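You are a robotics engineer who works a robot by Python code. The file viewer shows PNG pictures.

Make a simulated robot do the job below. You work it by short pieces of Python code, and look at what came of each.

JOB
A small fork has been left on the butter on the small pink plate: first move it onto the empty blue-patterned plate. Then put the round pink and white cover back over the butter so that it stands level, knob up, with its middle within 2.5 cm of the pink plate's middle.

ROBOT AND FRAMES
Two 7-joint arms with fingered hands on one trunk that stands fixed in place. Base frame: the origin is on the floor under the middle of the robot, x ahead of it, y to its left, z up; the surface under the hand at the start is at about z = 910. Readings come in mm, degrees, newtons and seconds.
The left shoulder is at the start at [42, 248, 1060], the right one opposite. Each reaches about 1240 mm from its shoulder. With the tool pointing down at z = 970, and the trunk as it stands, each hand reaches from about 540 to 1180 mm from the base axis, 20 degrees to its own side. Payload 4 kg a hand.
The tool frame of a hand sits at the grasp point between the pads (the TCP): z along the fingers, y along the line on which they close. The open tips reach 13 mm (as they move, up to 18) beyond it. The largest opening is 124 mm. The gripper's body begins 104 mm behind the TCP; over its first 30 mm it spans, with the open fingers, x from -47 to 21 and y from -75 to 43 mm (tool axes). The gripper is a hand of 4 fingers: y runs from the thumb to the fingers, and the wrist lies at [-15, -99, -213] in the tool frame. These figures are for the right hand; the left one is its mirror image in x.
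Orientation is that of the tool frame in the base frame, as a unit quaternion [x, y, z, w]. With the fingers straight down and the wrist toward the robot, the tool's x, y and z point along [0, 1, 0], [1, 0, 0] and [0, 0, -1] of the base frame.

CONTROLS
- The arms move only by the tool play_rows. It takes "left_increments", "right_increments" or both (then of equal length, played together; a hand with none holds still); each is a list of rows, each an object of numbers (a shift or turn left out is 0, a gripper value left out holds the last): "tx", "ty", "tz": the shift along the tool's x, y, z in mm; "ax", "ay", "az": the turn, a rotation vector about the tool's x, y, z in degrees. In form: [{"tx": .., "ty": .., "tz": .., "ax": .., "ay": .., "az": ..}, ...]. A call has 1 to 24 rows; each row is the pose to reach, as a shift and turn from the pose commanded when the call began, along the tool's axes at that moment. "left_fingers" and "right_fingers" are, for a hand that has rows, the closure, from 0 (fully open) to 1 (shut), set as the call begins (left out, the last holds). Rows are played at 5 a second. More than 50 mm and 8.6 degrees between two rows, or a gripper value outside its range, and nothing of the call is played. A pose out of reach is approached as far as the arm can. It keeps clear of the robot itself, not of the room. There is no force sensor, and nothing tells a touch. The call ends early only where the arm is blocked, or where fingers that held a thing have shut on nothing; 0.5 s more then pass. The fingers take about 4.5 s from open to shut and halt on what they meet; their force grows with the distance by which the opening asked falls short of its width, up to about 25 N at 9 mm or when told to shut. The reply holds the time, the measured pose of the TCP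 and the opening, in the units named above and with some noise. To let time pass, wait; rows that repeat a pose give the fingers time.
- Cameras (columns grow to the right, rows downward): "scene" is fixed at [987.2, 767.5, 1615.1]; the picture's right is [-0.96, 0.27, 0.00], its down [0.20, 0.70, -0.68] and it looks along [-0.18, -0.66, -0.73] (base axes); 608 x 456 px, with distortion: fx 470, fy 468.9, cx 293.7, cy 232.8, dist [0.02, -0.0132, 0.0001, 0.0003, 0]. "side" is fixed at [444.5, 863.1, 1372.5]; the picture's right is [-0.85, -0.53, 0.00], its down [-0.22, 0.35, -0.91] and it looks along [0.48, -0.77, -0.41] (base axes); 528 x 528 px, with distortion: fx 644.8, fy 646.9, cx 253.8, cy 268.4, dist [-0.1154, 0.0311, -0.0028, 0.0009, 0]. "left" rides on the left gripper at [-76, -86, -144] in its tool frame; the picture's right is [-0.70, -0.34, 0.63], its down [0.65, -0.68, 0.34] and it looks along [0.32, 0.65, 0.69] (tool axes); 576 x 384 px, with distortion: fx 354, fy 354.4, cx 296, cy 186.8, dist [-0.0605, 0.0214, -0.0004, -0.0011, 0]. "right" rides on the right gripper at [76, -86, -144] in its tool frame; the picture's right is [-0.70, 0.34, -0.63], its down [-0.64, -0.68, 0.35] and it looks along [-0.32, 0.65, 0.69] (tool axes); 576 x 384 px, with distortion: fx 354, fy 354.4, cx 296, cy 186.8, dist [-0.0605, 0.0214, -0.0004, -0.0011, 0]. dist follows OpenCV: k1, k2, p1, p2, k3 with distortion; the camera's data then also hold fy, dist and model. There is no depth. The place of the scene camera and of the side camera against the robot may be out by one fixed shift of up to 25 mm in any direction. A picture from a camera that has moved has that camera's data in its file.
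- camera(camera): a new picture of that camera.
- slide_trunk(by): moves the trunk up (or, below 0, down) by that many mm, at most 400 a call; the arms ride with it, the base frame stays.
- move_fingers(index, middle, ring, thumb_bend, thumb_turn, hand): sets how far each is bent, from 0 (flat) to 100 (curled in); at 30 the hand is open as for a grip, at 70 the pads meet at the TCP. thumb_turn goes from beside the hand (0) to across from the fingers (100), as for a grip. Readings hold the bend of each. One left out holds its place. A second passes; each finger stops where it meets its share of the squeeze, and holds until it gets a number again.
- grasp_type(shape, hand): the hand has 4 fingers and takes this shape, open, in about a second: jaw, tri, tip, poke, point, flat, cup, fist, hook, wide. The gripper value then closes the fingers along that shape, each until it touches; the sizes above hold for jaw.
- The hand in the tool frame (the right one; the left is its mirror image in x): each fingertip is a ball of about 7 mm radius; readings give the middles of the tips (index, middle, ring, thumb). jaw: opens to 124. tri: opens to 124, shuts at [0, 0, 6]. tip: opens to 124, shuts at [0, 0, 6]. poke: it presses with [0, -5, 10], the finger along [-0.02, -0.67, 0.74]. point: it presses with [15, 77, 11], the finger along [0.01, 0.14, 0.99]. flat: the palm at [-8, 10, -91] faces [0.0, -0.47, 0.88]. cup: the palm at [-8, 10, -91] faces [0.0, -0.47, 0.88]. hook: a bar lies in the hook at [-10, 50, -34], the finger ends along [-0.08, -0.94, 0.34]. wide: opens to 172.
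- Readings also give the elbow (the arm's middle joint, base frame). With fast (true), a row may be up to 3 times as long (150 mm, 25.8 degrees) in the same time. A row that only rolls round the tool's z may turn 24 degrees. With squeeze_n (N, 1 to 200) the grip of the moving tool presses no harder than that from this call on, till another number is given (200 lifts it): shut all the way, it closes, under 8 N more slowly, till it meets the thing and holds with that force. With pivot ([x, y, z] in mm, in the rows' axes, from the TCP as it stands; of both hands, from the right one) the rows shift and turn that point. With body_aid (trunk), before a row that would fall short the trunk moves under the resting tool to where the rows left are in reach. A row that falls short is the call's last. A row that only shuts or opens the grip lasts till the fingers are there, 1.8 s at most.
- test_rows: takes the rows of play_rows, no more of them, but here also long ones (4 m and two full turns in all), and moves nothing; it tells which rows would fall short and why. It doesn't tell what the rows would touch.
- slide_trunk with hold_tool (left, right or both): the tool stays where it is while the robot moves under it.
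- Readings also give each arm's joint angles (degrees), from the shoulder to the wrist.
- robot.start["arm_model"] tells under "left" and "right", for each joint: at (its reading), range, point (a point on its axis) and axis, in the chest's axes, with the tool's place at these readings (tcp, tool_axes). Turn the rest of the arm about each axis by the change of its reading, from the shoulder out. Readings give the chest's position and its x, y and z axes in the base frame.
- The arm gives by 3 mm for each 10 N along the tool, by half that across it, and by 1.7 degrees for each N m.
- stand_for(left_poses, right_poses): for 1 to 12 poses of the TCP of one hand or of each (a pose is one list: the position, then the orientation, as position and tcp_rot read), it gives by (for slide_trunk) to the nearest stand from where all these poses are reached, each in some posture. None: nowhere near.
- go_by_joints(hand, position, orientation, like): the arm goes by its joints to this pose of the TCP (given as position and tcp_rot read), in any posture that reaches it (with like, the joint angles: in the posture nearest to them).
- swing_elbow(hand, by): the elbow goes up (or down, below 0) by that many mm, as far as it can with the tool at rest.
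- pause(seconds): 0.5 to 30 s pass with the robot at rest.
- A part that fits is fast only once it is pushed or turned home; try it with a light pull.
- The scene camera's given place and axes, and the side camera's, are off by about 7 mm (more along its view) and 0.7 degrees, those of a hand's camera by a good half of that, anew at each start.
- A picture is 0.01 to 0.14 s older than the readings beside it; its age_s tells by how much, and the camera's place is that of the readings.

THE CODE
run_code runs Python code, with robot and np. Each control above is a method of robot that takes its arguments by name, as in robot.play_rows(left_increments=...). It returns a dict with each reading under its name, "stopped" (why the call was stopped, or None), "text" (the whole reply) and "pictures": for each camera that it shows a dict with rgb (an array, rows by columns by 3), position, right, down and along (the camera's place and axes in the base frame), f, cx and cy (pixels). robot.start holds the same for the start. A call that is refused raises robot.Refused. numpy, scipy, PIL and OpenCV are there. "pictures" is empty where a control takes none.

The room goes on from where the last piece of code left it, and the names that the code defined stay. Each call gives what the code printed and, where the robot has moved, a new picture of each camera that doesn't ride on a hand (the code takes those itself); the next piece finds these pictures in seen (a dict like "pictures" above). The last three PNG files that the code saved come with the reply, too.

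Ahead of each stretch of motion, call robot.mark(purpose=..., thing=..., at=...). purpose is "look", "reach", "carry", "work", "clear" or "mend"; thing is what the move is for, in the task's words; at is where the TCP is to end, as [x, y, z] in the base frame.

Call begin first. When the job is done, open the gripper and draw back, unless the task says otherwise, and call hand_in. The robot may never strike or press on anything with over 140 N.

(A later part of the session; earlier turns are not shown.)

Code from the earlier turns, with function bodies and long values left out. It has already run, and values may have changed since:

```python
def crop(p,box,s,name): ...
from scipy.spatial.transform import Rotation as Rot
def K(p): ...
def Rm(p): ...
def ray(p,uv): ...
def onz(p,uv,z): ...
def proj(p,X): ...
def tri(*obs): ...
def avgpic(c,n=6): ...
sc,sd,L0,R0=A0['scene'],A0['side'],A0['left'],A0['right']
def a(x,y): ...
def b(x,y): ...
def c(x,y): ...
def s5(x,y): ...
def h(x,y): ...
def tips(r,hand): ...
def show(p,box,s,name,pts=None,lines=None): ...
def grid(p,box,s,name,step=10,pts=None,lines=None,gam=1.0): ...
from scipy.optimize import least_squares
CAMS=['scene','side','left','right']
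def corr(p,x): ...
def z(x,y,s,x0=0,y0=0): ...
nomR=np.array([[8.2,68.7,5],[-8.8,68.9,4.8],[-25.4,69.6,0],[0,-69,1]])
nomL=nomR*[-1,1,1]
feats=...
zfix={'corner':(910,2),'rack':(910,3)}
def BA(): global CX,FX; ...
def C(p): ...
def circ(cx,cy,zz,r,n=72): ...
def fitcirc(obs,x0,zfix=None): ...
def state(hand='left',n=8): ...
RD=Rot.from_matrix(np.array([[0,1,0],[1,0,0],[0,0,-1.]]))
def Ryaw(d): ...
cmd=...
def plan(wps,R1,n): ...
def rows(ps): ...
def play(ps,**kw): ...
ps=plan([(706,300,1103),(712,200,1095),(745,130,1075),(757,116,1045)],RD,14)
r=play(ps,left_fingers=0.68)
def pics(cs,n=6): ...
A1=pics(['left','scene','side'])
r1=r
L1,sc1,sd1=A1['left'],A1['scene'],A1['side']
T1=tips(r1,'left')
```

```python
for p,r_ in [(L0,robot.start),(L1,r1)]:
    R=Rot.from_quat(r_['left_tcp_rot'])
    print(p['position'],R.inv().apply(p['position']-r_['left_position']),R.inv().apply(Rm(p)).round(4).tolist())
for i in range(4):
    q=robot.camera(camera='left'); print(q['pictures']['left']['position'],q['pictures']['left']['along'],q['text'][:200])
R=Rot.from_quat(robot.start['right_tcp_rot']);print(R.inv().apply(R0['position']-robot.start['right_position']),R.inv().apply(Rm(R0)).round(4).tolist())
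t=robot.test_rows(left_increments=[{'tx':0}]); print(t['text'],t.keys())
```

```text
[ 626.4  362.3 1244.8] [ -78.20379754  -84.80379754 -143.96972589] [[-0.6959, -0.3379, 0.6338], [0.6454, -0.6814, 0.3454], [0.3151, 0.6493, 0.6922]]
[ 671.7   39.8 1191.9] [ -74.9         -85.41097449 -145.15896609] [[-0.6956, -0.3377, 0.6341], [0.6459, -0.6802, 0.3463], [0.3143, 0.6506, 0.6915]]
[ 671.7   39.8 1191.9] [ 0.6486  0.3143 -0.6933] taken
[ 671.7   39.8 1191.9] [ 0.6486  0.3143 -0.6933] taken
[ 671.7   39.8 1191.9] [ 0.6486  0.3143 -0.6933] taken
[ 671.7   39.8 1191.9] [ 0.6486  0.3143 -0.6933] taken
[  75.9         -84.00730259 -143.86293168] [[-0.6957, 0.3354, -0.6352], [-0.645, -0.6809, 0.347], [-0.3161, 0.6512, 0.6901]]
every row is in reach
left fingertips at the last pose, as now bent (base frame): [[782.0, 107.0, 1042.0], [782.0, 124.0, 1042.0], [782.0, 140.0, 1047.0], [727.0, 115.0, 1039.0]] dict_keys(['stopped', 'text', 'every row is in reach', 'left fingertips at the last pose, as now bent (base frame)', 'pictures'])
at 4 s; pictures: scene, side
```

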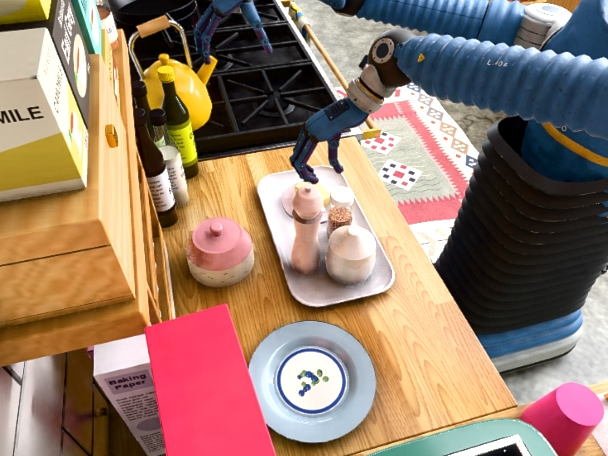

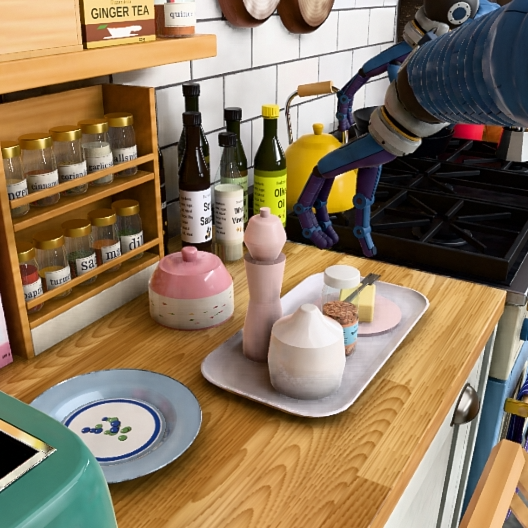

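```python
MOUNT={'left':(np.array([-76,-85.6,-144.2]),np.array([[-0.6957,-0.3375,0.6341],[0.6455,-0.6808,0.3462],[0.3149,0.6502,0.6915]]))}
MOUNT['right']=(MOUNT['left'][0]*[-1,1,1],np.array([[-0.6957,0.3375,-0.6341],[-0.6455,-0.6808,0.3462],[-0.3149,0.6502,0.6915]]))
SH={}
def addshot(name,hand,r,p):
    mp,mR=MOUNT[hand]
    Rc_=Rot.from_matrix(Rm(p).T@mR); Rr=Rot.from_quat(r[hand+'_tcp_rot']); R=Rot.concatenate([Rc_,Rr]).mean()
    pc=p['position']-R.apply(mp); print(name,'cam',pc.round(1),'read',r[hand+'_position'])
    SH[name]=dict(hand=hand,p=(pc+np.array(r[hand+'_position']))/2,R=R); p['shot']=name
addshot('L0','left',robot.start,L0);addshot('R0','right',robot.start,R0);addshot('L1','left',r1,L1)
def pose(n,sx=None):
    x=(sx if sx is not None else SX).get(n,np.zeros(6)); return SH[n]['p']+x[:3],Rot.from_rotvec(np.radians(x[3:]))*SH[n]['R']
def C(p,cx=None,sx=None):
    cx=cx or CX; q=dict(p)
    if 'shot' in p:
        P_,R=pose(p['shot'],sx); mp,mR=MOUNT[p['cam']]
        q['position']=P_+R.apply(mp); q['right'],q['down'],q['along']=R.apply(mR)
    return corr(q,cx[p['cam']])
t1=np.array([[-8.2,27.5,5],[8.6,27.4,4.8],[25,27.3,-1],[0,-28,6.3]])
known=[(sc,'R0',nomR[3],(268.3,49.8),1.),(sc,'R0',nomR[0],(206.7,60.7),1.),(sc,'L0',nomL[3],(476.6,271.5),1.),(sc,'L0',nomL[2],(391.3,307.8),1.),(sc,'L0',nomL[1],(386,299.5),2),
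(sd,'L0',nomL[0],z(558,293,3,0,200),1),(sd,'L0',nomL[1],z(523,314,3,0,200),1),(sd,'L0',nomL[2],z(484,322,3,0,200),1),(sd,'L0',nomL[3],z(952,418,3,0,200),1),
(L0,'L0',nomL[0],z(447,445,5,200,80),1),(L0,'L0',nomL[1],z(353,533,5,200,80),1),(L0,'L0',nomL[2],z(240,600,5,200,80),1),
(R0,'R0',nomR[0],(305.3,162.8),1),(R0,'R0',nomR[1],(323.5,179.5),1),(R0,'R0',nomR[2],(345.5,192.3),1),
(L1,'L1',t1[0],(313.5,218.8),1),(L1,'L1',t1[1],(293,237.3),1),
(sd1,'L1',t1[0],(333.3,238.5),1),(sd1,'L1',t1[1],(327.5,242.6),1),(sd1,'L1',t1[2],(321.8,243),1),(sd1,'L1',t1[3],(368,250.5),1),
(sc1,'L1',t1[2],(314,179.7),.7),(sc1,'L1',t1[3],(338.5,169),.7),(sc1,'L1',t1[0],(309.5,170.5),1)]
def l1(x,y): return z(x,y,6,360,150)
def d1(x,y): return z(x,y,8,280,200)
feats['g1'].append((L1,(155.2,371)));feats['g2'].append((L1,(159.8,361.8)));feats['b1'].append((L1,(147.3,343.8)));feats['b2'].append((L1,(158.3,336.8)))
feats['jar'].append((L1,(277.5,353)))
feats['tipA']=[(L1,l1(1086,69)),(sd1,d1(728,586)),(sc,c(415,182))]
feats['tipB']=[(L1,l1(1225,184)),(sd1,d1(806,602)),(sc,c(528,168))]
feats['headB']=[(L1,l1(876,432)),(sd1,d1(727,674))]
feats['hend']=[(L1,l1(96,897)),(sc,c(703,683))]
feats['knob']=[(sd1,(189,249)),(sc1,(215.8,226))]
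feats['sugar']=[(sd1,d1(230,860)),(sc,s5(918,450))]
feats['spot']=[(sd1,(215.2,306.3))]; del feats['spot']
def BA(verbose=True):
    global CX,FX,SX
    if 'SX' not in globals(): SX={}
    names=list(feats); sh=list(SH); o=24+6*len(sh)
    X0=np.concatenate([CX[k] for k in CAMS]+[SX.get(k,np.zeros(6)) for k in sh]+[tri(*[(C(p),uv) for p,uv in feats[n]])[0] for n in names])
    def res(v,lab=False):
        cx={k:v[6*i:6*i+6] for i,k in enumerate(CAMS)}; sx={k:v[24+6*i:30+6*i] for i,k in enumerate(sh)}; r=[]; cache={}; L=[]
        def CC(p):
            if id(p) not in cache: cache[id(p)]=C(p,cx,sx)
            return cache[id(p)]
        for k in CAMS: r+=list(cx[k]/(np.array([12,12,14,.5,.5,.5]) if k in('scene','side') else np.array([2.5,2.5,3,.3,.3,.3])))
        for k in sh: r+=list(sx[k]/np.array([.8,.8,.8,.08,.08,.08]))
        for p,n,X,uv,s in known:
            P_,R=pose(n,sx); e=proj(CC(p),P_+R.apply(X))[0]-uv; r+=list(e/s); L.append((p['cam'],n,e))
        for i,n in enumerate(names):
            X=v[o+3*i:o+3+3*i]
            for p,uv in feats[n]: e=proj(CC(p),X)[0]-uv; r+=list(e/.7); L.append((p['cam'],n,e))
            if n in zfix: r.append((X[2]-zfix[n][0])/zfix[n][1])
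        return L if lab else np.array(r)
    v=least_squares(res,X0,loss='soft_l1',max_nfev=15).x
    CX={k:v[6*i:6*i+6] for i,k in enumerate(CAMS)}; SX={k:v[24+6*i:30+6*i] for i,k in enumerate(sh)}; FX={n:v[o+3*i:o+3+3*i] for i,n in enumerate(names)}
    for k in CX: print(k,CX[k].round(2))
    for k in SX: print(k,SX[k].round(2),pose(k)[0].round(1))
    for n in FX: print(n,FX[n].round(1))
    print([(a_,b_,e.round(1).tolist()) for a_,b_,e in res(v,True) if np.abs(e).max()>1])
BA()
for n,u in [('endA',(76,860)),('endB',(117,933)),('butc',(262,695)),('butcross',(355,772)),('butc2',(590,935)),('neckA',(822,326)),('neckB',(868,376)),('midA',(290,708)),('midB',(345,757))]: print(n,onz(C(L1),l1(*u),952).round(1))
```

```text
L0 cam [ 711.7  438.1 1100.3] read [711.0, 440.3, 1100.6]
R0 cam [ 851.9 -221.6 1123.3] read [850.2, -221.4, 1123.5]
L1 cam [ 756.9  115.8 1047.5] read [756.7, 114.7, 1046.5]
scene [-8.96 -0.49  5.65  0.33  0.02  0.45]
side [ 4.12  3.55 22.83 -0.16 -0.21 -0.16]
left [-0.34 -0.13  4.64  0.42  0.   -0.22]
right [-1.01  5.19 -0.4   0.15  0.05 -0.02]
L0 [ 0.09  0.24 -0.21  0.01 -0.01 -0.  ] [ 711.4  439.4 1100.2]
R0 [ 0.32 -0.07  0.04  0.   -0.   -0.  ] [ 851.4 -221.6 1123.4]
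L1 [-0.49 -0.11  0.07  0.    0.01 -0.  ] [ 756.3  115.1 1047.1]
g1 [857.5 454.8 918. ]
b1 [900.  467.  917.9]
b2 [896.2 441.1 917.9]
g2 [863.5 442.8 918.1]
jar [ 739.7  169.7 1028.7]
bf [748.5  27.7 951.7]
corner [ 587.4 -143.7  910.6]
grate [ 598.3 -185.1  943.9]
cap1 [1062.9   38.3 1171.2]
cap2 [1038.1  -21.6 1130.2]
shelf [1057.8  -22.7 1284.5]
rack [1075.9  388.7  910.6]
tipA [769.6  -6.  951.8]
tipB [751.8  -5.8 952.6]
headB [751.9  33.3 953.7]
hend [760.5 132.5 952.8]
knob [ 974.5  173.2 1009.7]
sugar [ 745.4  248.4 1013.7]
[('side', 'L0', [0.1, -1.2]), ('side', 'L1', [-1.2, 0.6]), ('scene', 'cap1', [-0.2, 1.1]), ('side', 'tipA', [-1.0, 0.0])]
endA [765.9 132.8 952. ]
endB [756.  132.7 952. ]
butc [768.8 102.5 952. ]
butcross [755.3  98.3 952. ]
butc2 [727.8  87.  952. ]
neckA [764.6  29.9 952. ]
neckB [757.5  30.1 952. ]
midA [765.6 100.6 952. ]
midB [757.3  98.3 952. ]
at 4 s; pictures: none, as the robot has not moved
```

```python
off=pose('L1')[0]-cmd['p']; print(off)
tgt=np.array([760.8,120,958.5])
robot.mark(purpose='reach',thing='small fork',at=tgt.tolist())
r2=play(plan([tgt-off+[0,0,40],tgt-off],RD,7))
A2=pics(['left','scene','side']); L2,sc2,sd2=A2['left'],A2['scene'],A2['side']; addshot('L2','left',r2,L2)
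FP=np.array([FX[k] for k in ['tipA','tipB','headB','hend']])
grid(C(L2),(250,20,576,340),3.5,'a.png',step=20,pts=np.vstack([FP,pose('L2')[0]+pose('L2')[1].apply(t1)]))
grid(C(sd2),(280,220,410,350),8,'b.png',step=10,pts=tips(r2,'left'),gam=.7)
```

```text
[-0.67361035 -0.88177035  2.05471096]
time_s: 5.9
left_position: [760.4, 120.2, 957.7]
left_tcp_rot: [0.707, 0.707, -0.001, -0.001]
left_gripper_width: 40.4
left_shape: jaw
left_bend: [57.0, 57.0, 57.0, 57.0, 100.0]
left_fingertips: [[-8.2, 27.7, 4.9], [8.5, 27.4, 4.8], [24.9, 26.9, -1.3], [0.2, -28.2, 6.5]]
left_joint angles: [-44.8, 144.0, 57.5, 110.2, 76.6, -59.4, 78.1]
left_elbow: [405.4, 530.1, 1305.1]
right_position: [850.8, -221.5, 1124.1]
right_tcp_rot: [0.707, 0.707, 0.0, -0.001]
right_gripper_width: 124.0
right_shape: jaw
right_bend: [30.0, 30.0, 30.0, 30.0, 98.0]
right_fingertips: [[7.9, 68.6, 5.2], [-9.1, 69.2, 5.1], [-25.9, 68.8, -0.7], [-0.2, -68.7, 0.2]]
right_joint angles: [101.4, 38.3, -60.9, 90.4, -116.7, 95.5, -136.1]
right_elbow: [467.0, -546.0, 1095.0]
left joints allow a turn about the tool's z of: [130.0, -40.0]
trunk travel left (down, up): [-224.0, 254.0]
chest position: [10.2, 0.1, 1064.5]
chest axes: [[0.9871, 0.0001, -0.1603], [0.0, 1.0, 0.0003], [0.1603, -0.0003, 0.9871]]
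L2 cam [759.3 118.8 956.5] read [760.4, 120.2, 957.7]
at 6 s; pictures: scene, side, a.png, b.png
```

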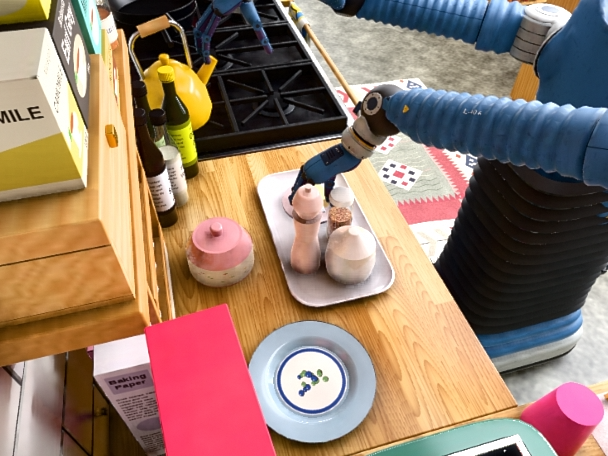

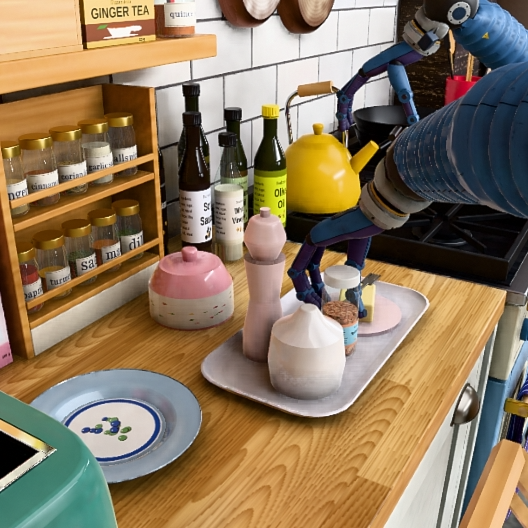

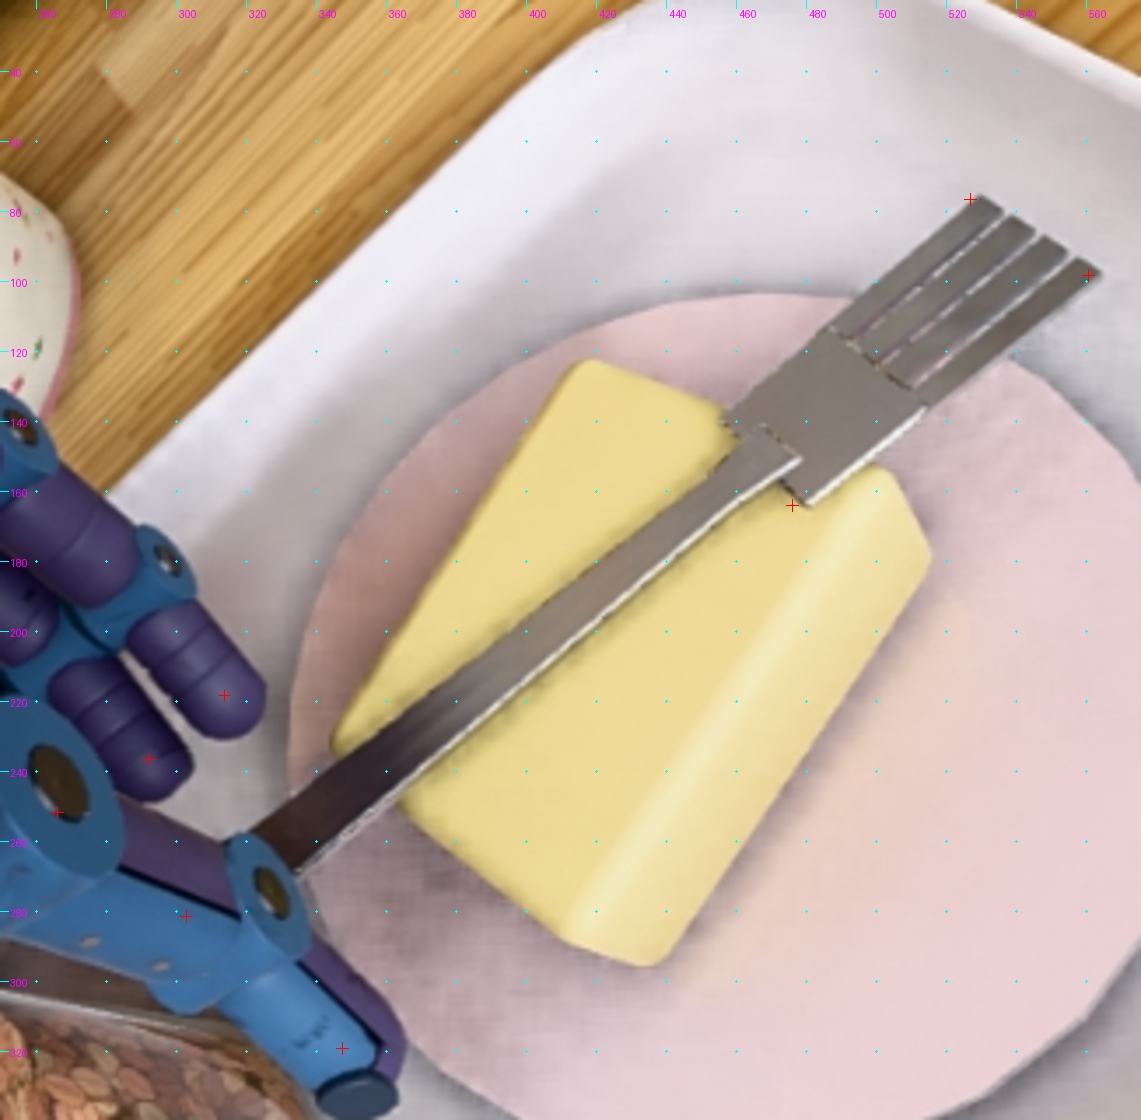

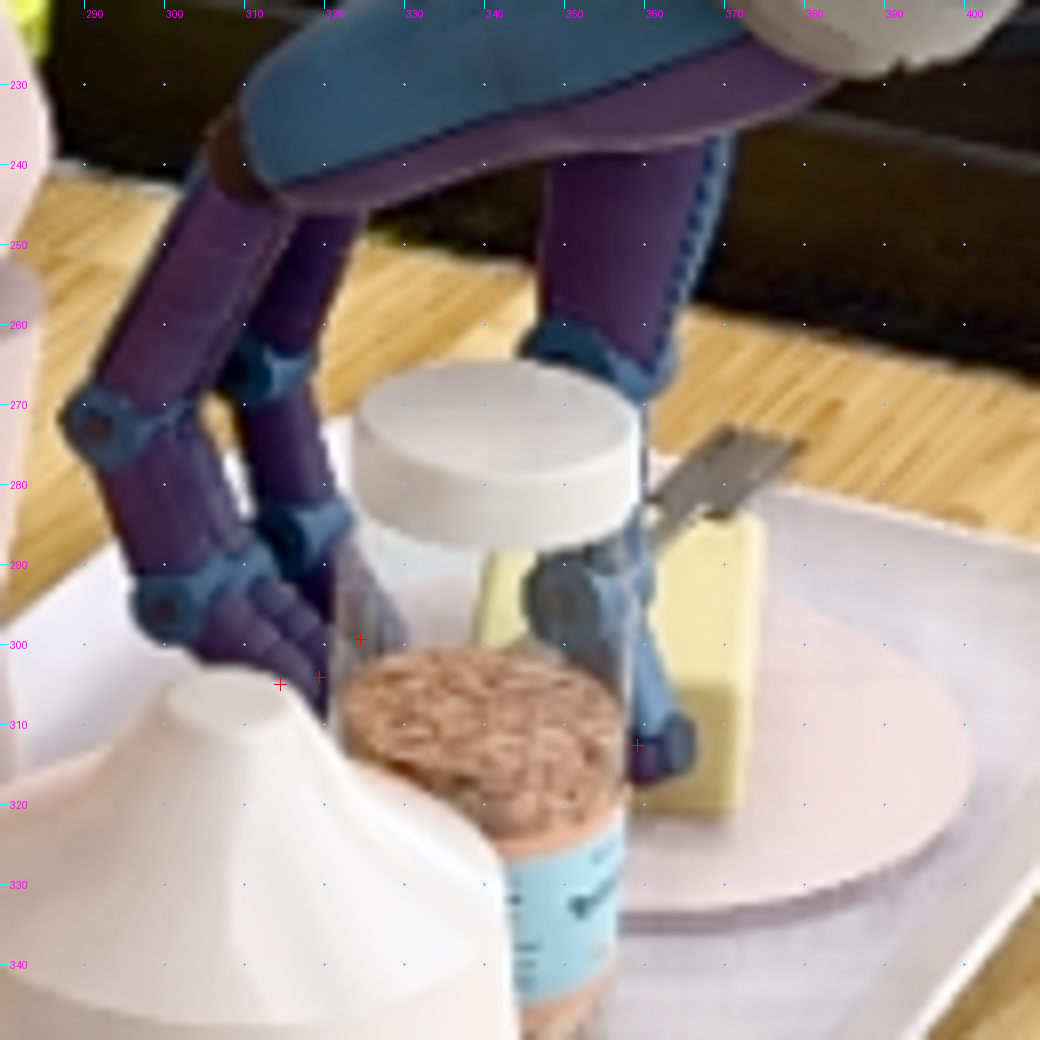

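```python
def l2(x,y): return z(x,y,3.5,250,20)
feats['tipA'].append((L2,l2(980,194)));feats['tipB'].append((L2,l2(1101,272)));feats['headB'].append((L2,l2(805,501)))
feats['neckA']=[(L1,l1(822,326)),(L2,l2(762,426))]
feats['neckB']=[(L1,l1(868,376)),(L2,l2(798,456))]
feats['headA']=[(L1,l1(762,314)),(L2,l2(719,420))]
feats['butc']=[(L1,l1(262,695)),(L2,l2(330,745))]
known+=[(sd2,'L2',t1[3],(360,312.3),1)]
feats['nail']=None; del feats['nail']
BA()
P_,R_=pose('L2')
for n in ['hend','neckA','neckB','butc','headB']: print(n,R_.inv().apply(FX[n]-P_).round(1))
for zz in (952,953,954):
  print(zz,[R_.inv().apply(onz(C(L2),l2(*u),zz)-P_).round(1) for u in [(255,826),(296,868)]],[R_.inv().apply(onz(C(L1),l1(*u),zz)-P_).round(1) for u in [(190,775),(228,848)]])
grid(C(L2),(290,190,400,300),10,'a.png',step=10,gam=.7)
```

```text
scene [-9.42 -0.89  5.06  0.36  0.01  0.43]
side [ 4.1   3.63 22.45 -0.16 -0.22 -0.18]
left [-0.48 -0.07  4.16  0.39 -0.03 -0.2 ]
right [-1.01  5.19 -0.4   0.15  0.05 -0.02]
L0 [ 0.11  0.17 -0.33  0.01 -0.01 -0.  ] [ 711.5  439.4 1100.1]
R0 [ 0.35 -0.09  0.08  0.   -0.   -0.  ] [ 851.4 -221.6 1123.5]
L1 [-0.42 -0.76 -0.17  0.    0.   -0.01] [ 756.4  114.5 1046.8]
L2 [-0.08  0.69  0.42 -0.    0.    0.01] [759.8 120.2 957.5]
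g1 [857.8 454.6 917.5]
b1 [900.3 466.8 917.4]
b2 [896.5 440.9 917.4]
g2 [863.8 442.5 917.6]
jar [ 739.7  169.3 1028.3]
bf [748.5  27.1 951.2]
corner [ 587.1 -144.   910.3]
grate [ 598.  -185.9  943.3]
cap1 [1063.3   37.5 1171. ]
cap2 [1038.4  -22.5 1130. ]
shelf [1058.1  -23.7 1284.4]
rack [1076.5  388.3  910.2]
tipA [769.7  -7.  951.3]
tipB [751.8  -6.9 951.7]
headB [751.9  32.4 952.9]
hend [760.6 131.9 952.3]
knob [ 974.8  172.6 1009.3]
sugar [ 745.4  248.  1013.4]
neckA [765.6  29.1 949.1]
neckB [757.1  29.3 952.8]
headA [770.7  32.3 948.7]
butc [770.  102.1 949.2]
[('side', 'L0', [0.0, -1.3]), ('side', 'L1', [-1.2, 0.5]), ('scene', 'cap1', [-0.2, 1.1]), ('side', 'tipA', [-1.0, -0.1]), ('scene', 'tipB', [-1.0, -0.6])]
hend [11.7  0.8  5.2]
neckA [-91.1   5.8   8.4]
neckB [-90.9  -2.7   4.8]
butc [-18.1  10.3   8.3]
headB [-87.7  -7.9   4.7]
952 [array([-2.9,  6. ,  5.5]), array([-5.8, -3.5,  5.5])] [array([-6. ,  6.3,  5.5]), array([-5.4, -3.3,  5.5])]
953 [array([-3.4,  5.4,  4.5]), array([-6.3, -4. ,  4.5])] [array([-6.3,  5.9,  4.5]), array([-5.7, -3.6,  4.5])]
954 [array([-3.8,  4.8,  3.5]), array([-6.8, -4.6,  3.5])] [array([-6.6,  5.5,  3.5]), array([-6. , -4. ,  3.5])]
at 6 s; pictures: a.png
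```

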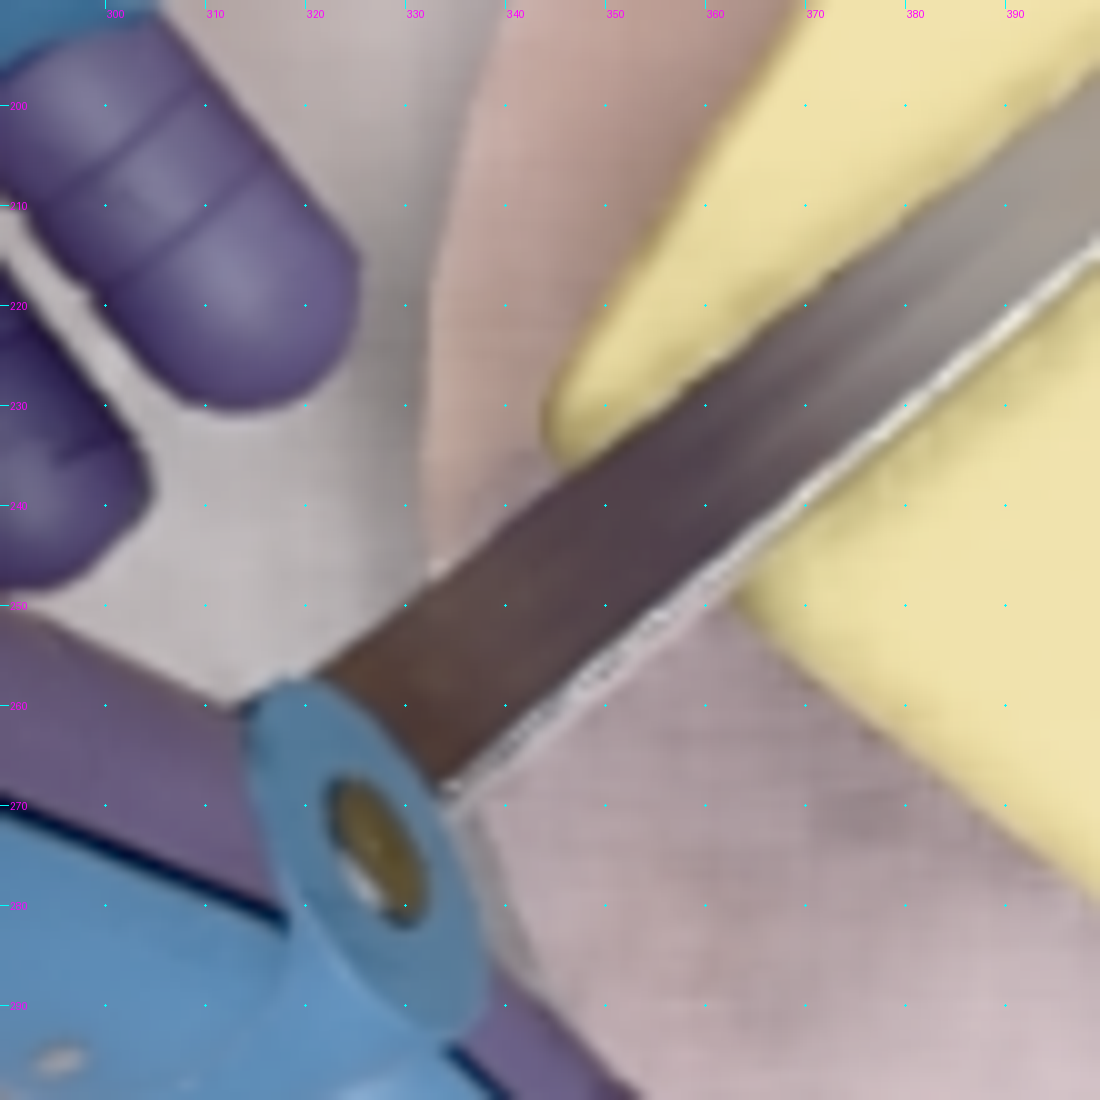

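```python
r3=play(plan([cmd['p']+[1,-0.5,-0.8]],RD,2),left_fingers=1.0,squeeze_n=12)
A3=pics(['left'],3); L3=A3['left']; addshot('L3','left',r3,L3)
grid(C(L3),(250,20,576,340),3.5,'a.png',step=20,pts=FP)
```

```text
time_s: 8.0
left_position: [761.5, 120.9, 956.5]
left_tcp_rot: [0.707, 0.707, -0.001, -0.001]
left_gripper_width: 8.4
left_shape: jaw
left_bend: [68.0, 67.0, 70.0, 67.0, 100.0]
left_fingertips: [[-8.5, 9.4, 5.1], [9.0, 11.9, 4.4], [25.0, 6.4, -0.5], [1.0, -11.3, 6.9]]
left_joint angles: [-44.9, 144.1, 57.5, 110.0, 76.5, -59.4, 78.0]
left_elbow: [405.5, 528.6, 1303.9]
right_position: [850.8, -221.6, 1124.0]
right_tcp_rot: [0.707, 0.707, 0.0, -0.001]
right_gripper_width: 124.0
right_shape: jaw
right_bend: [30.0, 30.0, 30.0, 30.0, 98.0]
right_fingertips: [[7.9, 68.6, 5.2], [-9.1, 69.2, 5.1], [-25.9, 68.8, -0.7], [-0.2, -68.7, 0.2]]
right_joint angles: [101.4, 38.3, -60.9, 90.4, -116.7, 95.5, -136.2]
right_elbow: [467.0, -546.0, 1095.0]
left joints allow a turn about the tool's z of: [130.0, -40.0]
trunk travel left (down, up): [-224.0, 254.0]
chest position: [10.2, 0.1, 1064.5]
chest axes: [[0.9871, 0.0001, -0.1603], [0.0, 1.0, 0.0004], [0.1603, -0.0004, 0.9871]]
L3 cam [761.  119.2 957.4] read [761.5, 120.9, 956.5]
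at 8 s; pictures: scene, side, a.png
```

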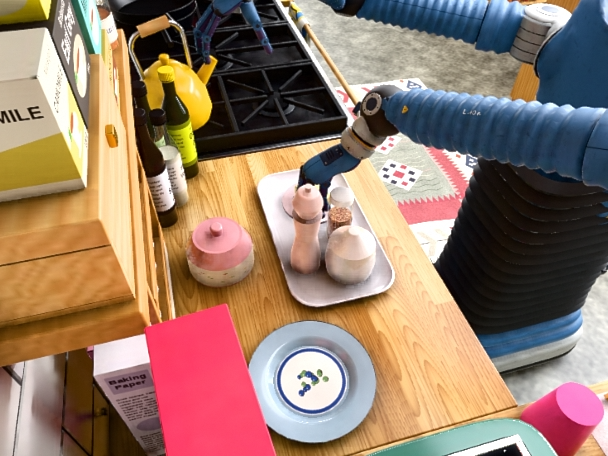

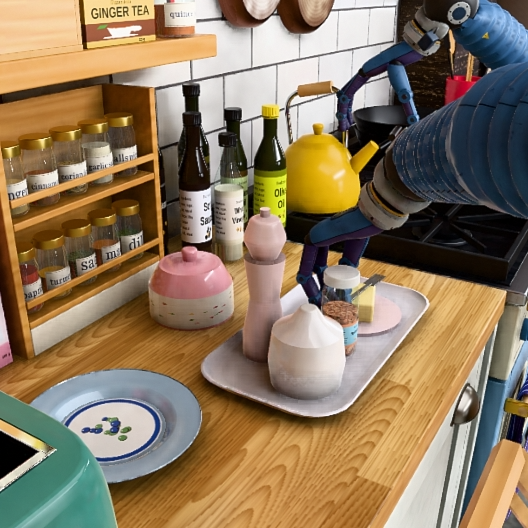

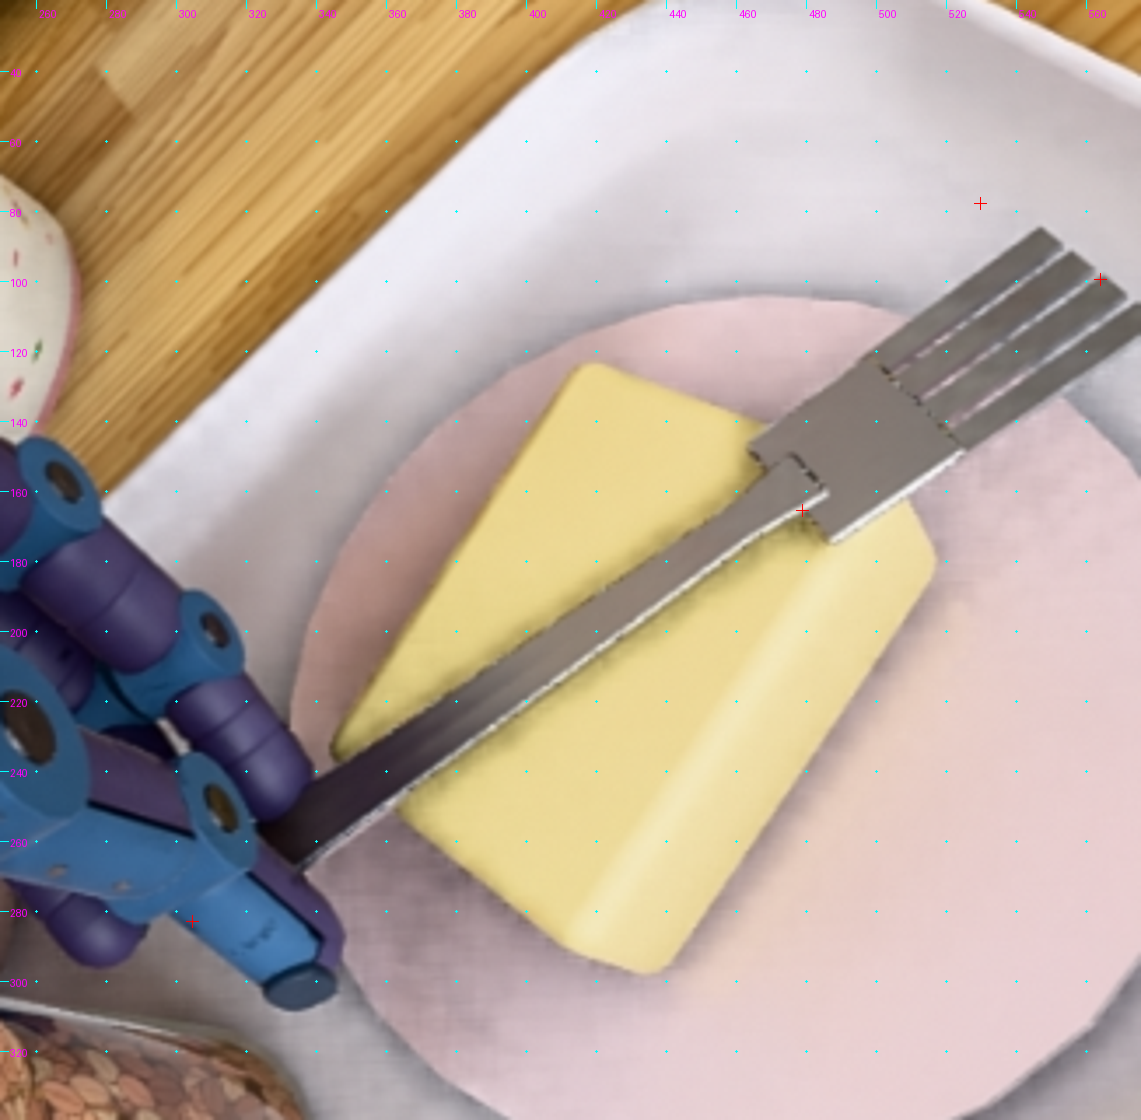

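```python
robot.mark(purpose='carry',thing='small fork',at=[878,502,932])
r4=play(plan([cmd['p']+[0,-3,55]],RD,5))
A4=pics(['left','side','scene'],3); L4=A4['left']; addshot('L4','left',r4,L4)
grid(C(L4),(250,20,576,340),3.5,'a.png',step=20)
grid(A4['side'],(280,200,410,330),8,'b.png',step=10,gam=.7)
```

```text
time_s: 9.4
left_position: [761.5, 115.9, 1011.4]
left_tcp_rot: [0.707, 0.707, -0.001, -0.001]
left_gripper_width: 8.5
left_shape: jaw
left_bend: [68.0, 67.0, 70.0, 67.0, 100.0]
left_fingertips: [[-8.0, 10.4, 4.2], [7.7, 12.0, 5.0], [25.0, 6.4, -0.5], [1.0, -11.3, 6.9]]
left_joint angles: [-41.8, 144.3, 59.5, 108.0, 82.0, -61.6, 73.8]
left_elbow: [397.0, 526.9, 1323.8]
right_position: [850.9, -221.6, 1123.9]
right_tcp_rot: [0.707, 0.707, 0.0, -0.001]
right_gripper_width: 124.0
right_shape: jaw
right_bend: [30.0, 30.0, 30.0, 30.0, 98.0]
right_fingertips: [[7.9, 68.6, 5.2], [-9.1, 69.2, 5.1], [-25.9, 68.8, -0.7], [-0.2, -68.7, 0.2]]
right_joint angles: [101.5, 38.3, -60.8, 90.3, -116.7, 95.6, -136.2]
right_elbow: [467.0, -546.0, 1095.0]
left joints allow a turn about the tool's z of: [130.0, -40.0]
trunk travel left (down, up): [-224.0, 254.0]
chest position: [9.7, -0.7, 1064.6]
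chest axes: [[0.9869, 0.0001, -0.1611], [0.0, 1.0, 0.0004], [0.1611, -0.0004, 0.9869]]
L4 cam [ 763.3  115.4 1011.4] read [761.5, 115.9, 1011.4]
at 9 s; pictures: scene, side, a.png, b.png
```

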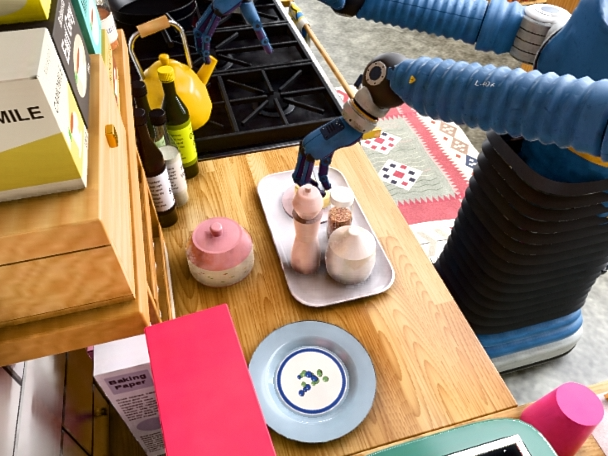

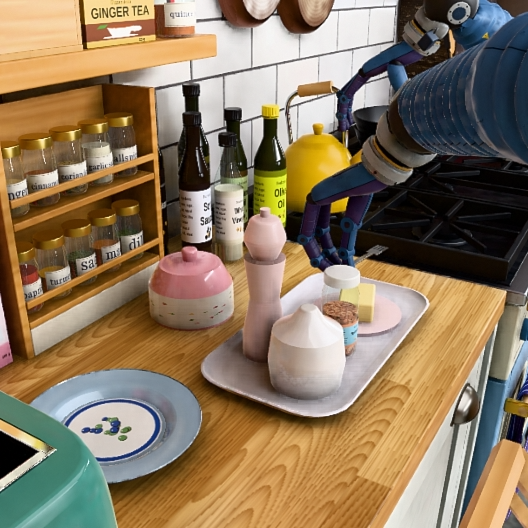

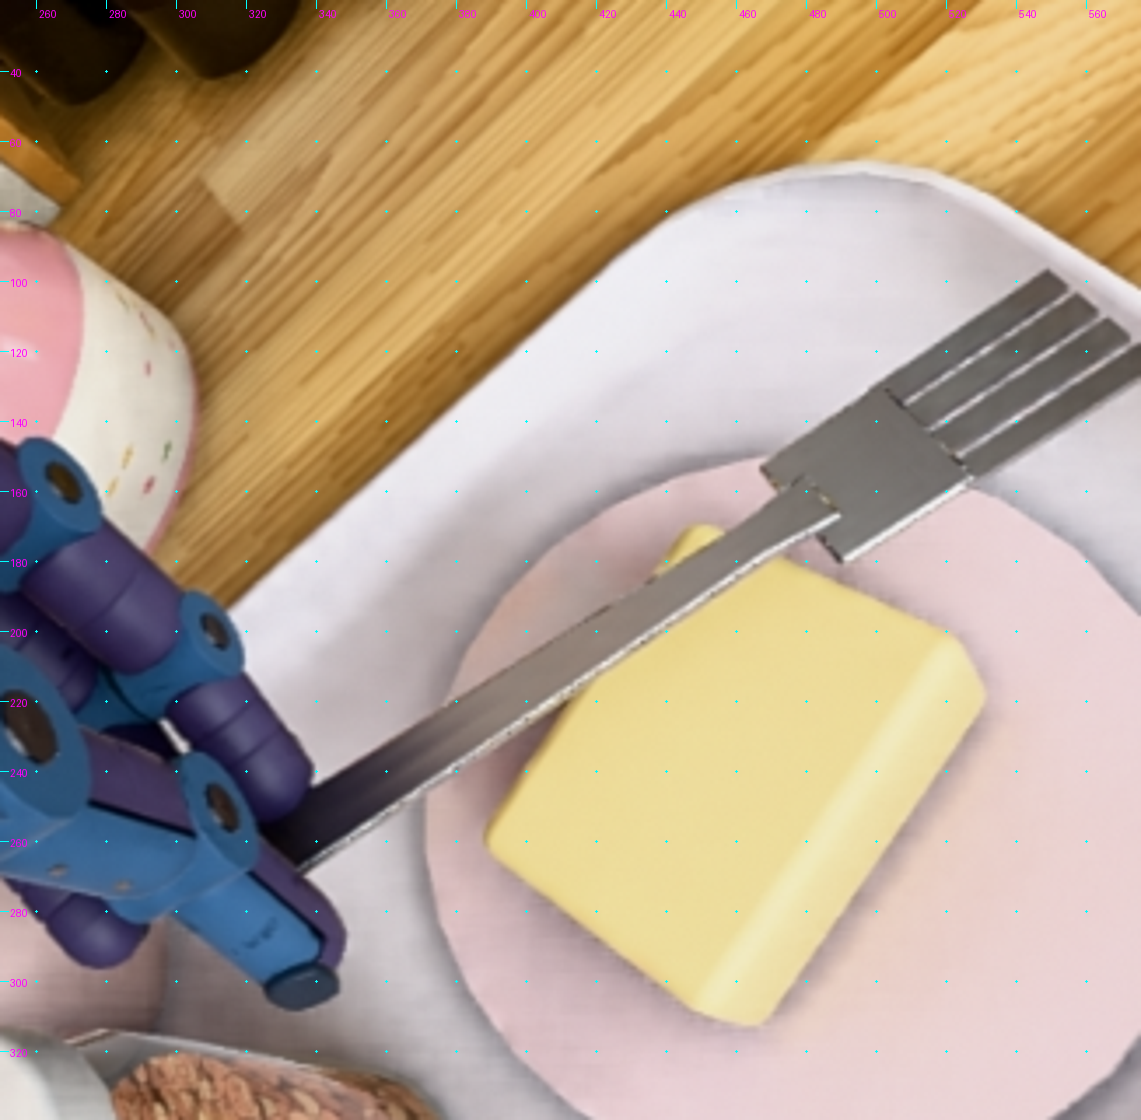

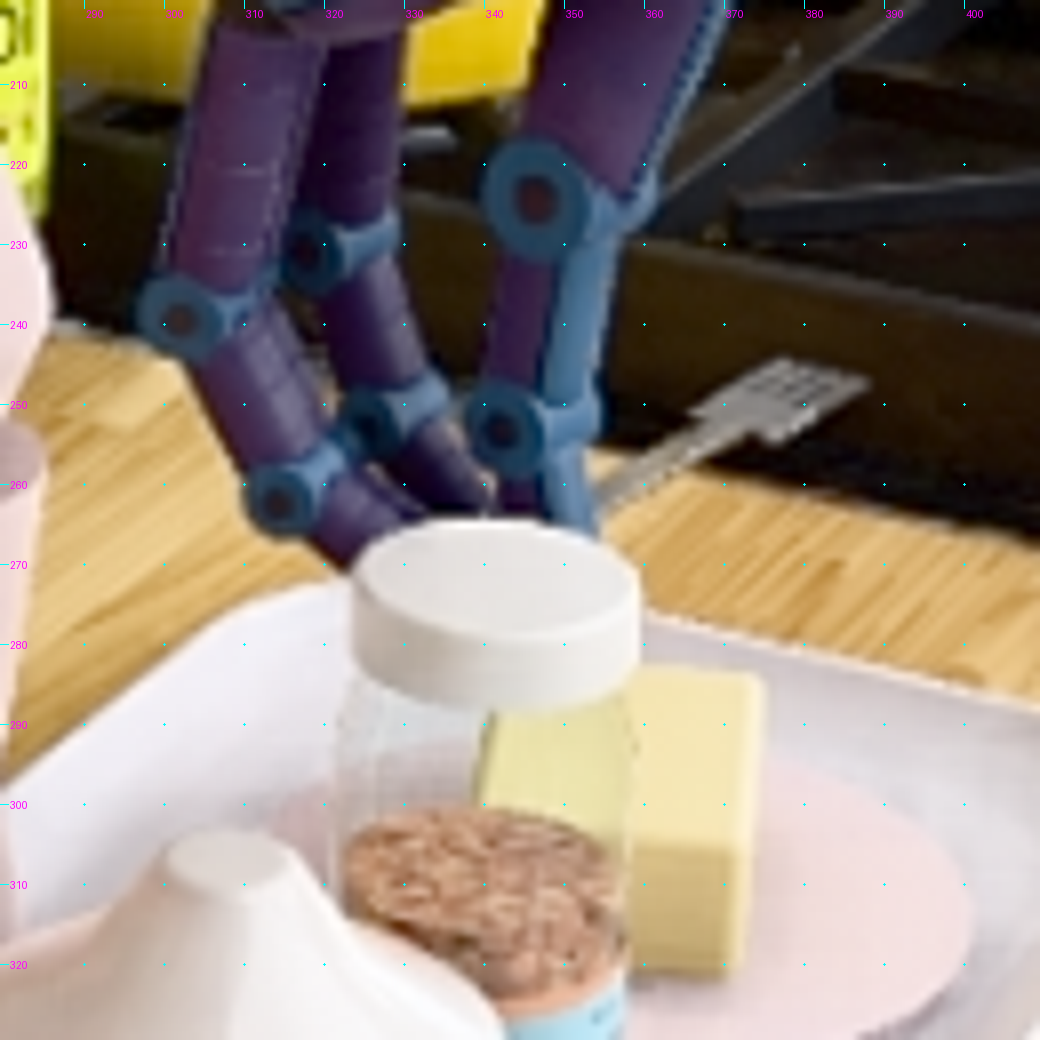

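```python
sd4=A4['side'];P_,R_=pose('L4')
for n,u,v in [('tipA',(1049,269),(785,358)),('headB',(840,558),(775,438)),('headA',(759,468),(690,413))]:
    X,e=tri((C(L4),l2(*u)),(C(sd4),d1(*v))); print(n,R_.inv().apply(X-P_).round(1),e)
S,D,Lc=C(sc),C(sd),C(L0)
print('blue',fitcirc([(S,z(*u,3,170)) for u in [(425,961),(560,1015),(619,1150),(560,1280),(430,1329),(310,1287),(270,1035)]]+[(D,z(*u,3,0,200)) for u in [(360,505),(520,540),(606,650),(500,793),(350,847),(150,565)]]+[(Lc,z(*u,5,200,80)) for u in [(860,101),(1148,400),(1000,760),(690,924),(392,600),(590,208)]],[878,450,930,100]))
ls=[circ(879,450,917.5,55),circ(879,450,927,73),circ(879,450,930.3,99.5)]
show(Lc,(265,90,440,275),6,'a.png',lines=ls)
show(D,(20,355,215,495),6,'b.png',lines=ls)
ps=plan([(752,120,1060),(722,190,1085),(718,300,1080),(760,410,1040),(850,490,990),(884,507,955)],RD,22)
print(np.array([p for p,_ in ps]).round())
print(robot.test_rows(left_increments=rows(ps+[(np.array([884,507,935]),RD)]))['text'])
# toaster
for zz in (1080,1100,1120): print(onz(S,(500,418),zz).round(),onz(S,(380,450),zz).round(),onz(D,(90,450),zz).round(),onz(D,(0,392),zz).round())
```

```text
tipA [-126.8   -0.2   13.2] [0.2, 0.2]
headB [-86.6 -13.8  11.7] [0.6, 0.6]
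headA [-87.3   2.6  10.8] [0.2, 0.2]
blue (array([879. , 449.9, 930.2,  99.3]), np.float64(2.0))
[[ 761.  117. 1021.]
 [ 759.  118. 1035.]
 [ 755.  119. 1051.]
 [ 750.  122. 1063.]
 [ 740.  137. 1074.]
 [ 727.  166. 1082.]
 [ 722.  197. 1085.]
 [ 720.  228. 1084.]
 [ 718.  263. 1083.]
 [ 718.  297. 1080.]
 [ 722.  331. 1074.]
 [ 734.  364. 1062.]
 [ 750.  394. 1048.]
 [ 766.  419. 1036.]
 [ 786.  441. 1025.]
 [ 808.  461. 1014.]
 [ 829.  476. 1004.]
 [ 846.  488.  993.]
 [ 860.  496.  982.]
 [ 870.  501.  971.]
 [ 879.  505.  961.]
 [ 884.  507.  955.]]
every row is in reach
left fingertips at the last pose, as now bent (base frame): [[893.0, 498.0, 932.0], [895.0, 514.0, 932.0], [889.0, 531.0, 937.0], [872.0, 507.0, 930.0]]
[ 714.  622. 1080.] [ 858.  619. 1080.] [ 717.  620. 1080.] [ 822.  609. 1080.]
[ 724.  627. 1100.] [ 863.  625. 1100.] [ 698.  636. 1100.] [ 796.  626. 1100.]
[ 735.  632. 1120.] [ 868.  630. 1120.] [ 679.  652. 1120.] [ 769.  643. 1120.]
at 9 s; pictures: scene, side, a.png, b.png
```

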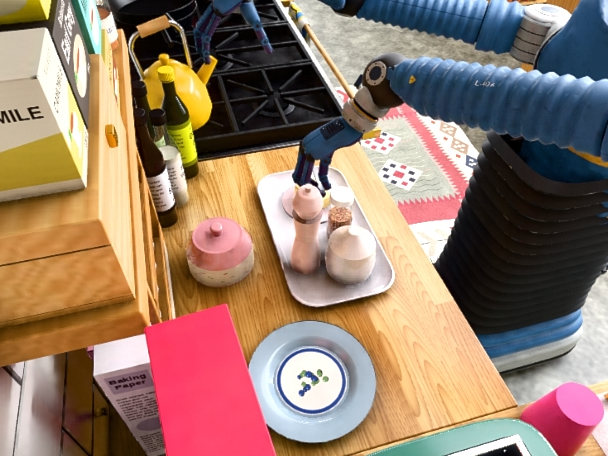

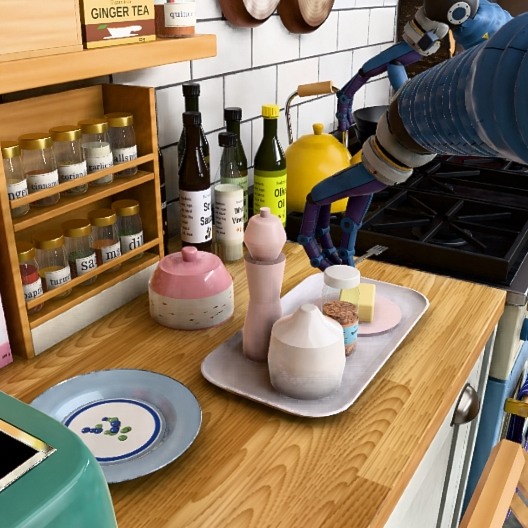

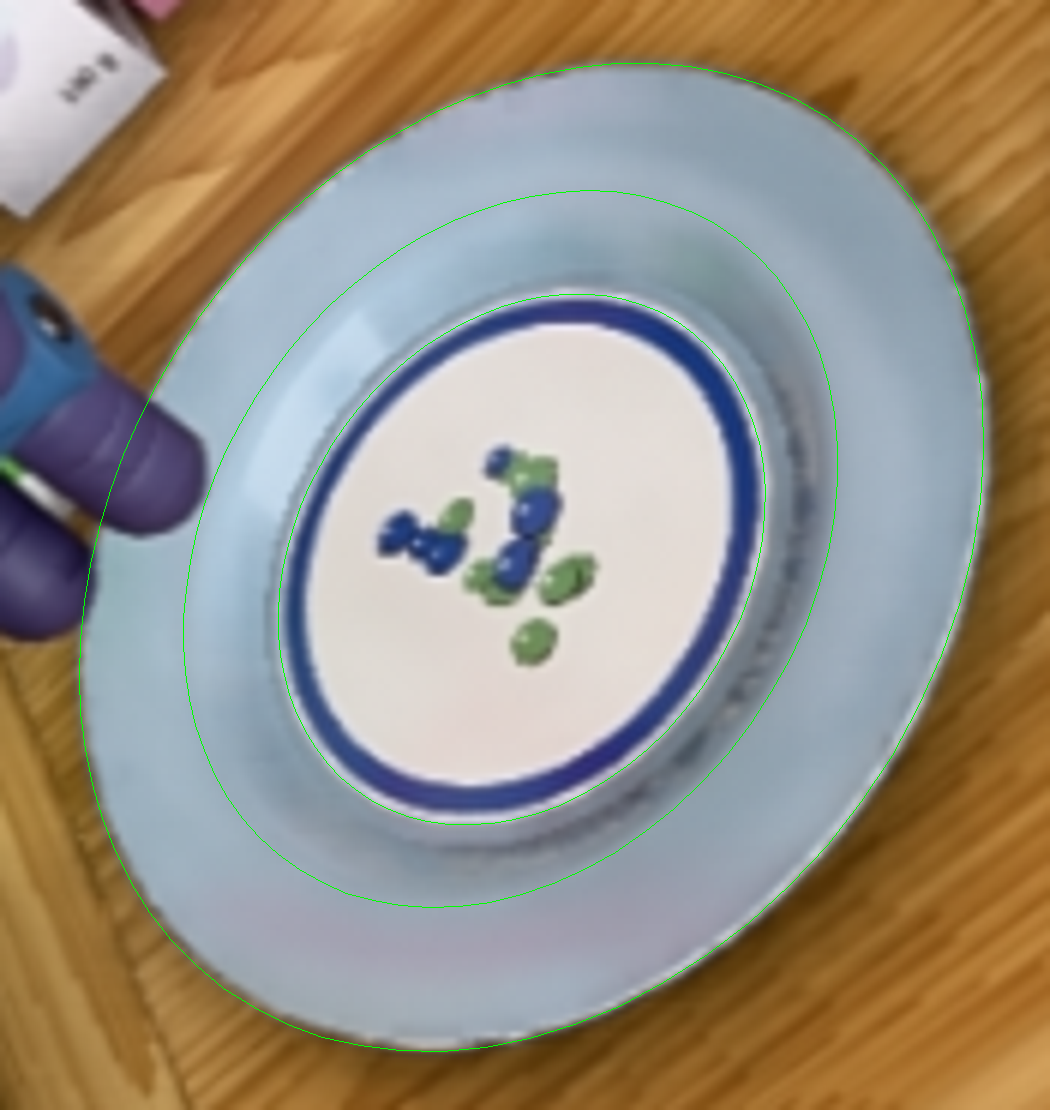

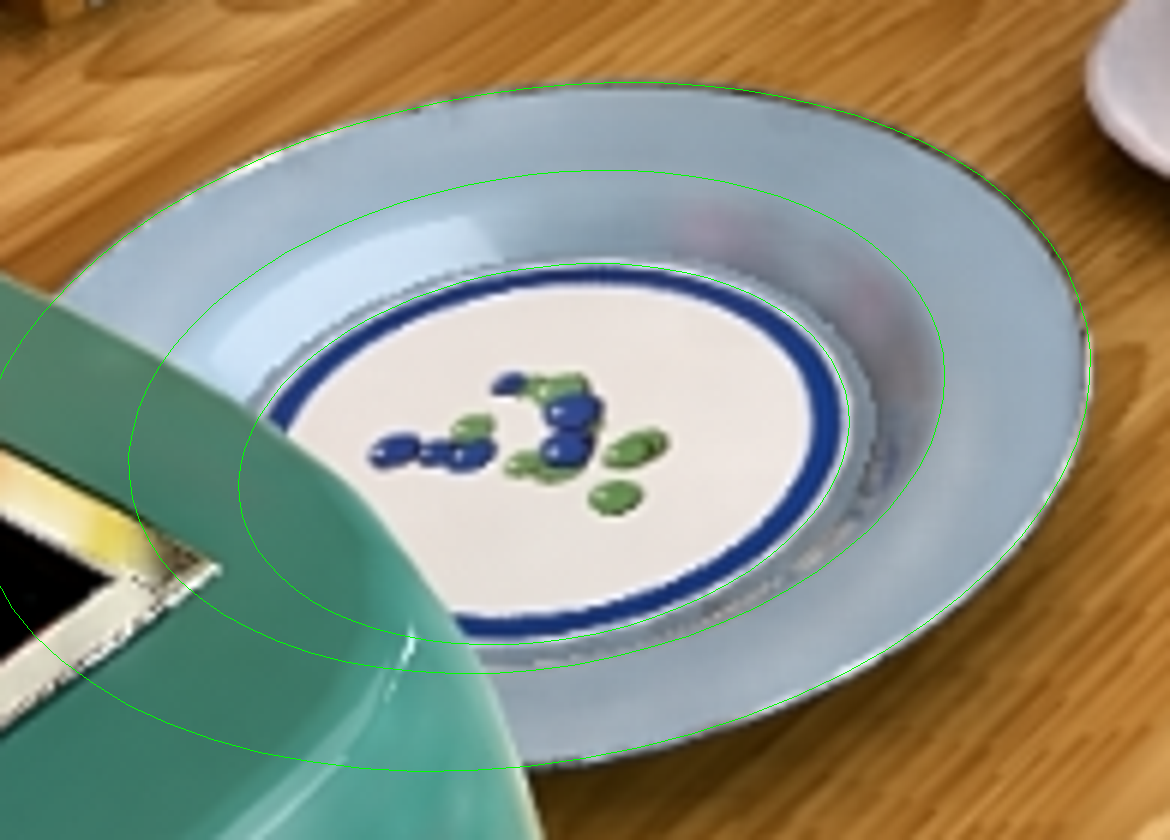

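```python
robot.mark(purpose='carry',thing='small fork',at=[884,506,938])
ps=plan([(752,120,1062),(722,190,1090),(718,300,1088),(760,410,1055),(850,490,1000),(884,506,960)],RD,22)
r5=play(ps)
A5=pics(['left','side','scene'],3); L5=A5['left']; addshot('L5','left',r5,L5)
grid(C(L5),(250,20,576,340),3.5,'a.png',step=20,lines=ls)
grid(C(A5['side']),(20,330,215,495),6,'b.png',step=10,gam=.7,lines=ls)
```

```text
time_s: 13.4
left_position: [735.7, 371.4, 1073.3]
left_tcp_rot: [0.707, 0.708, 0.002, -0.002]
left_gripper_width: 8.8
left_shape: jaw
left_bend: [68.0, 67.0, 70.0, 67.0, 100.0]
left_fingertips: [[-7.7, 11.3, 4.7], [8.6, 11.3, 4.3], [25.0, 6.4, -0.5], [0.3, -11.5, 7.3]]
left_joint angles: [-31.1, 121.2, 53.3, 108.1, 88.2, -63.6, 47.5]
left_elbow: [246.7, 675.3, 1271.8]
right_position: [850.4, -220.3, 1125.0]
right_tcp_rot: [0.707, 0.707, -0.001, -0.001]
right_gripper_width: 124.0
right_shape: jaw
right_bend: [30.0, 30.0, 30.0, 30.0, 98.0]
right_fingertips: [[7.9, 68.6, 5.2], [-9.1, 69.2, 5.1], [-25.9, 68.8, -0.7], [-0.2, -68.7, 0.2]]
right_joint angles: [101.5, 38.2, -60.9, 90.3, -116.7, 95.5, -136.2]
right_elbow: [467.0, -546.0, 1095.0]
left joints allow a turn about the tool's z of: [190.0, -140.0]
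trunk travel left (down, up): [-224.0, 254.0]
chest position: [9.0, 1.6, 1065.3]
chest axes: [[0.9871, -0.0004, -0.1598], [0.0002, 1.0, -0.0009], [0.1598, 0.0009, 0.9871]]
stopped in row 14 (left hand): the arm was blocked; the commanded pose is now the measured one
L5 cam [ 736.   372.7 1072.3] read [735.7, 371.4, 1073.3]
at 13 s; pictures: scene, side, a.png, b.png
```

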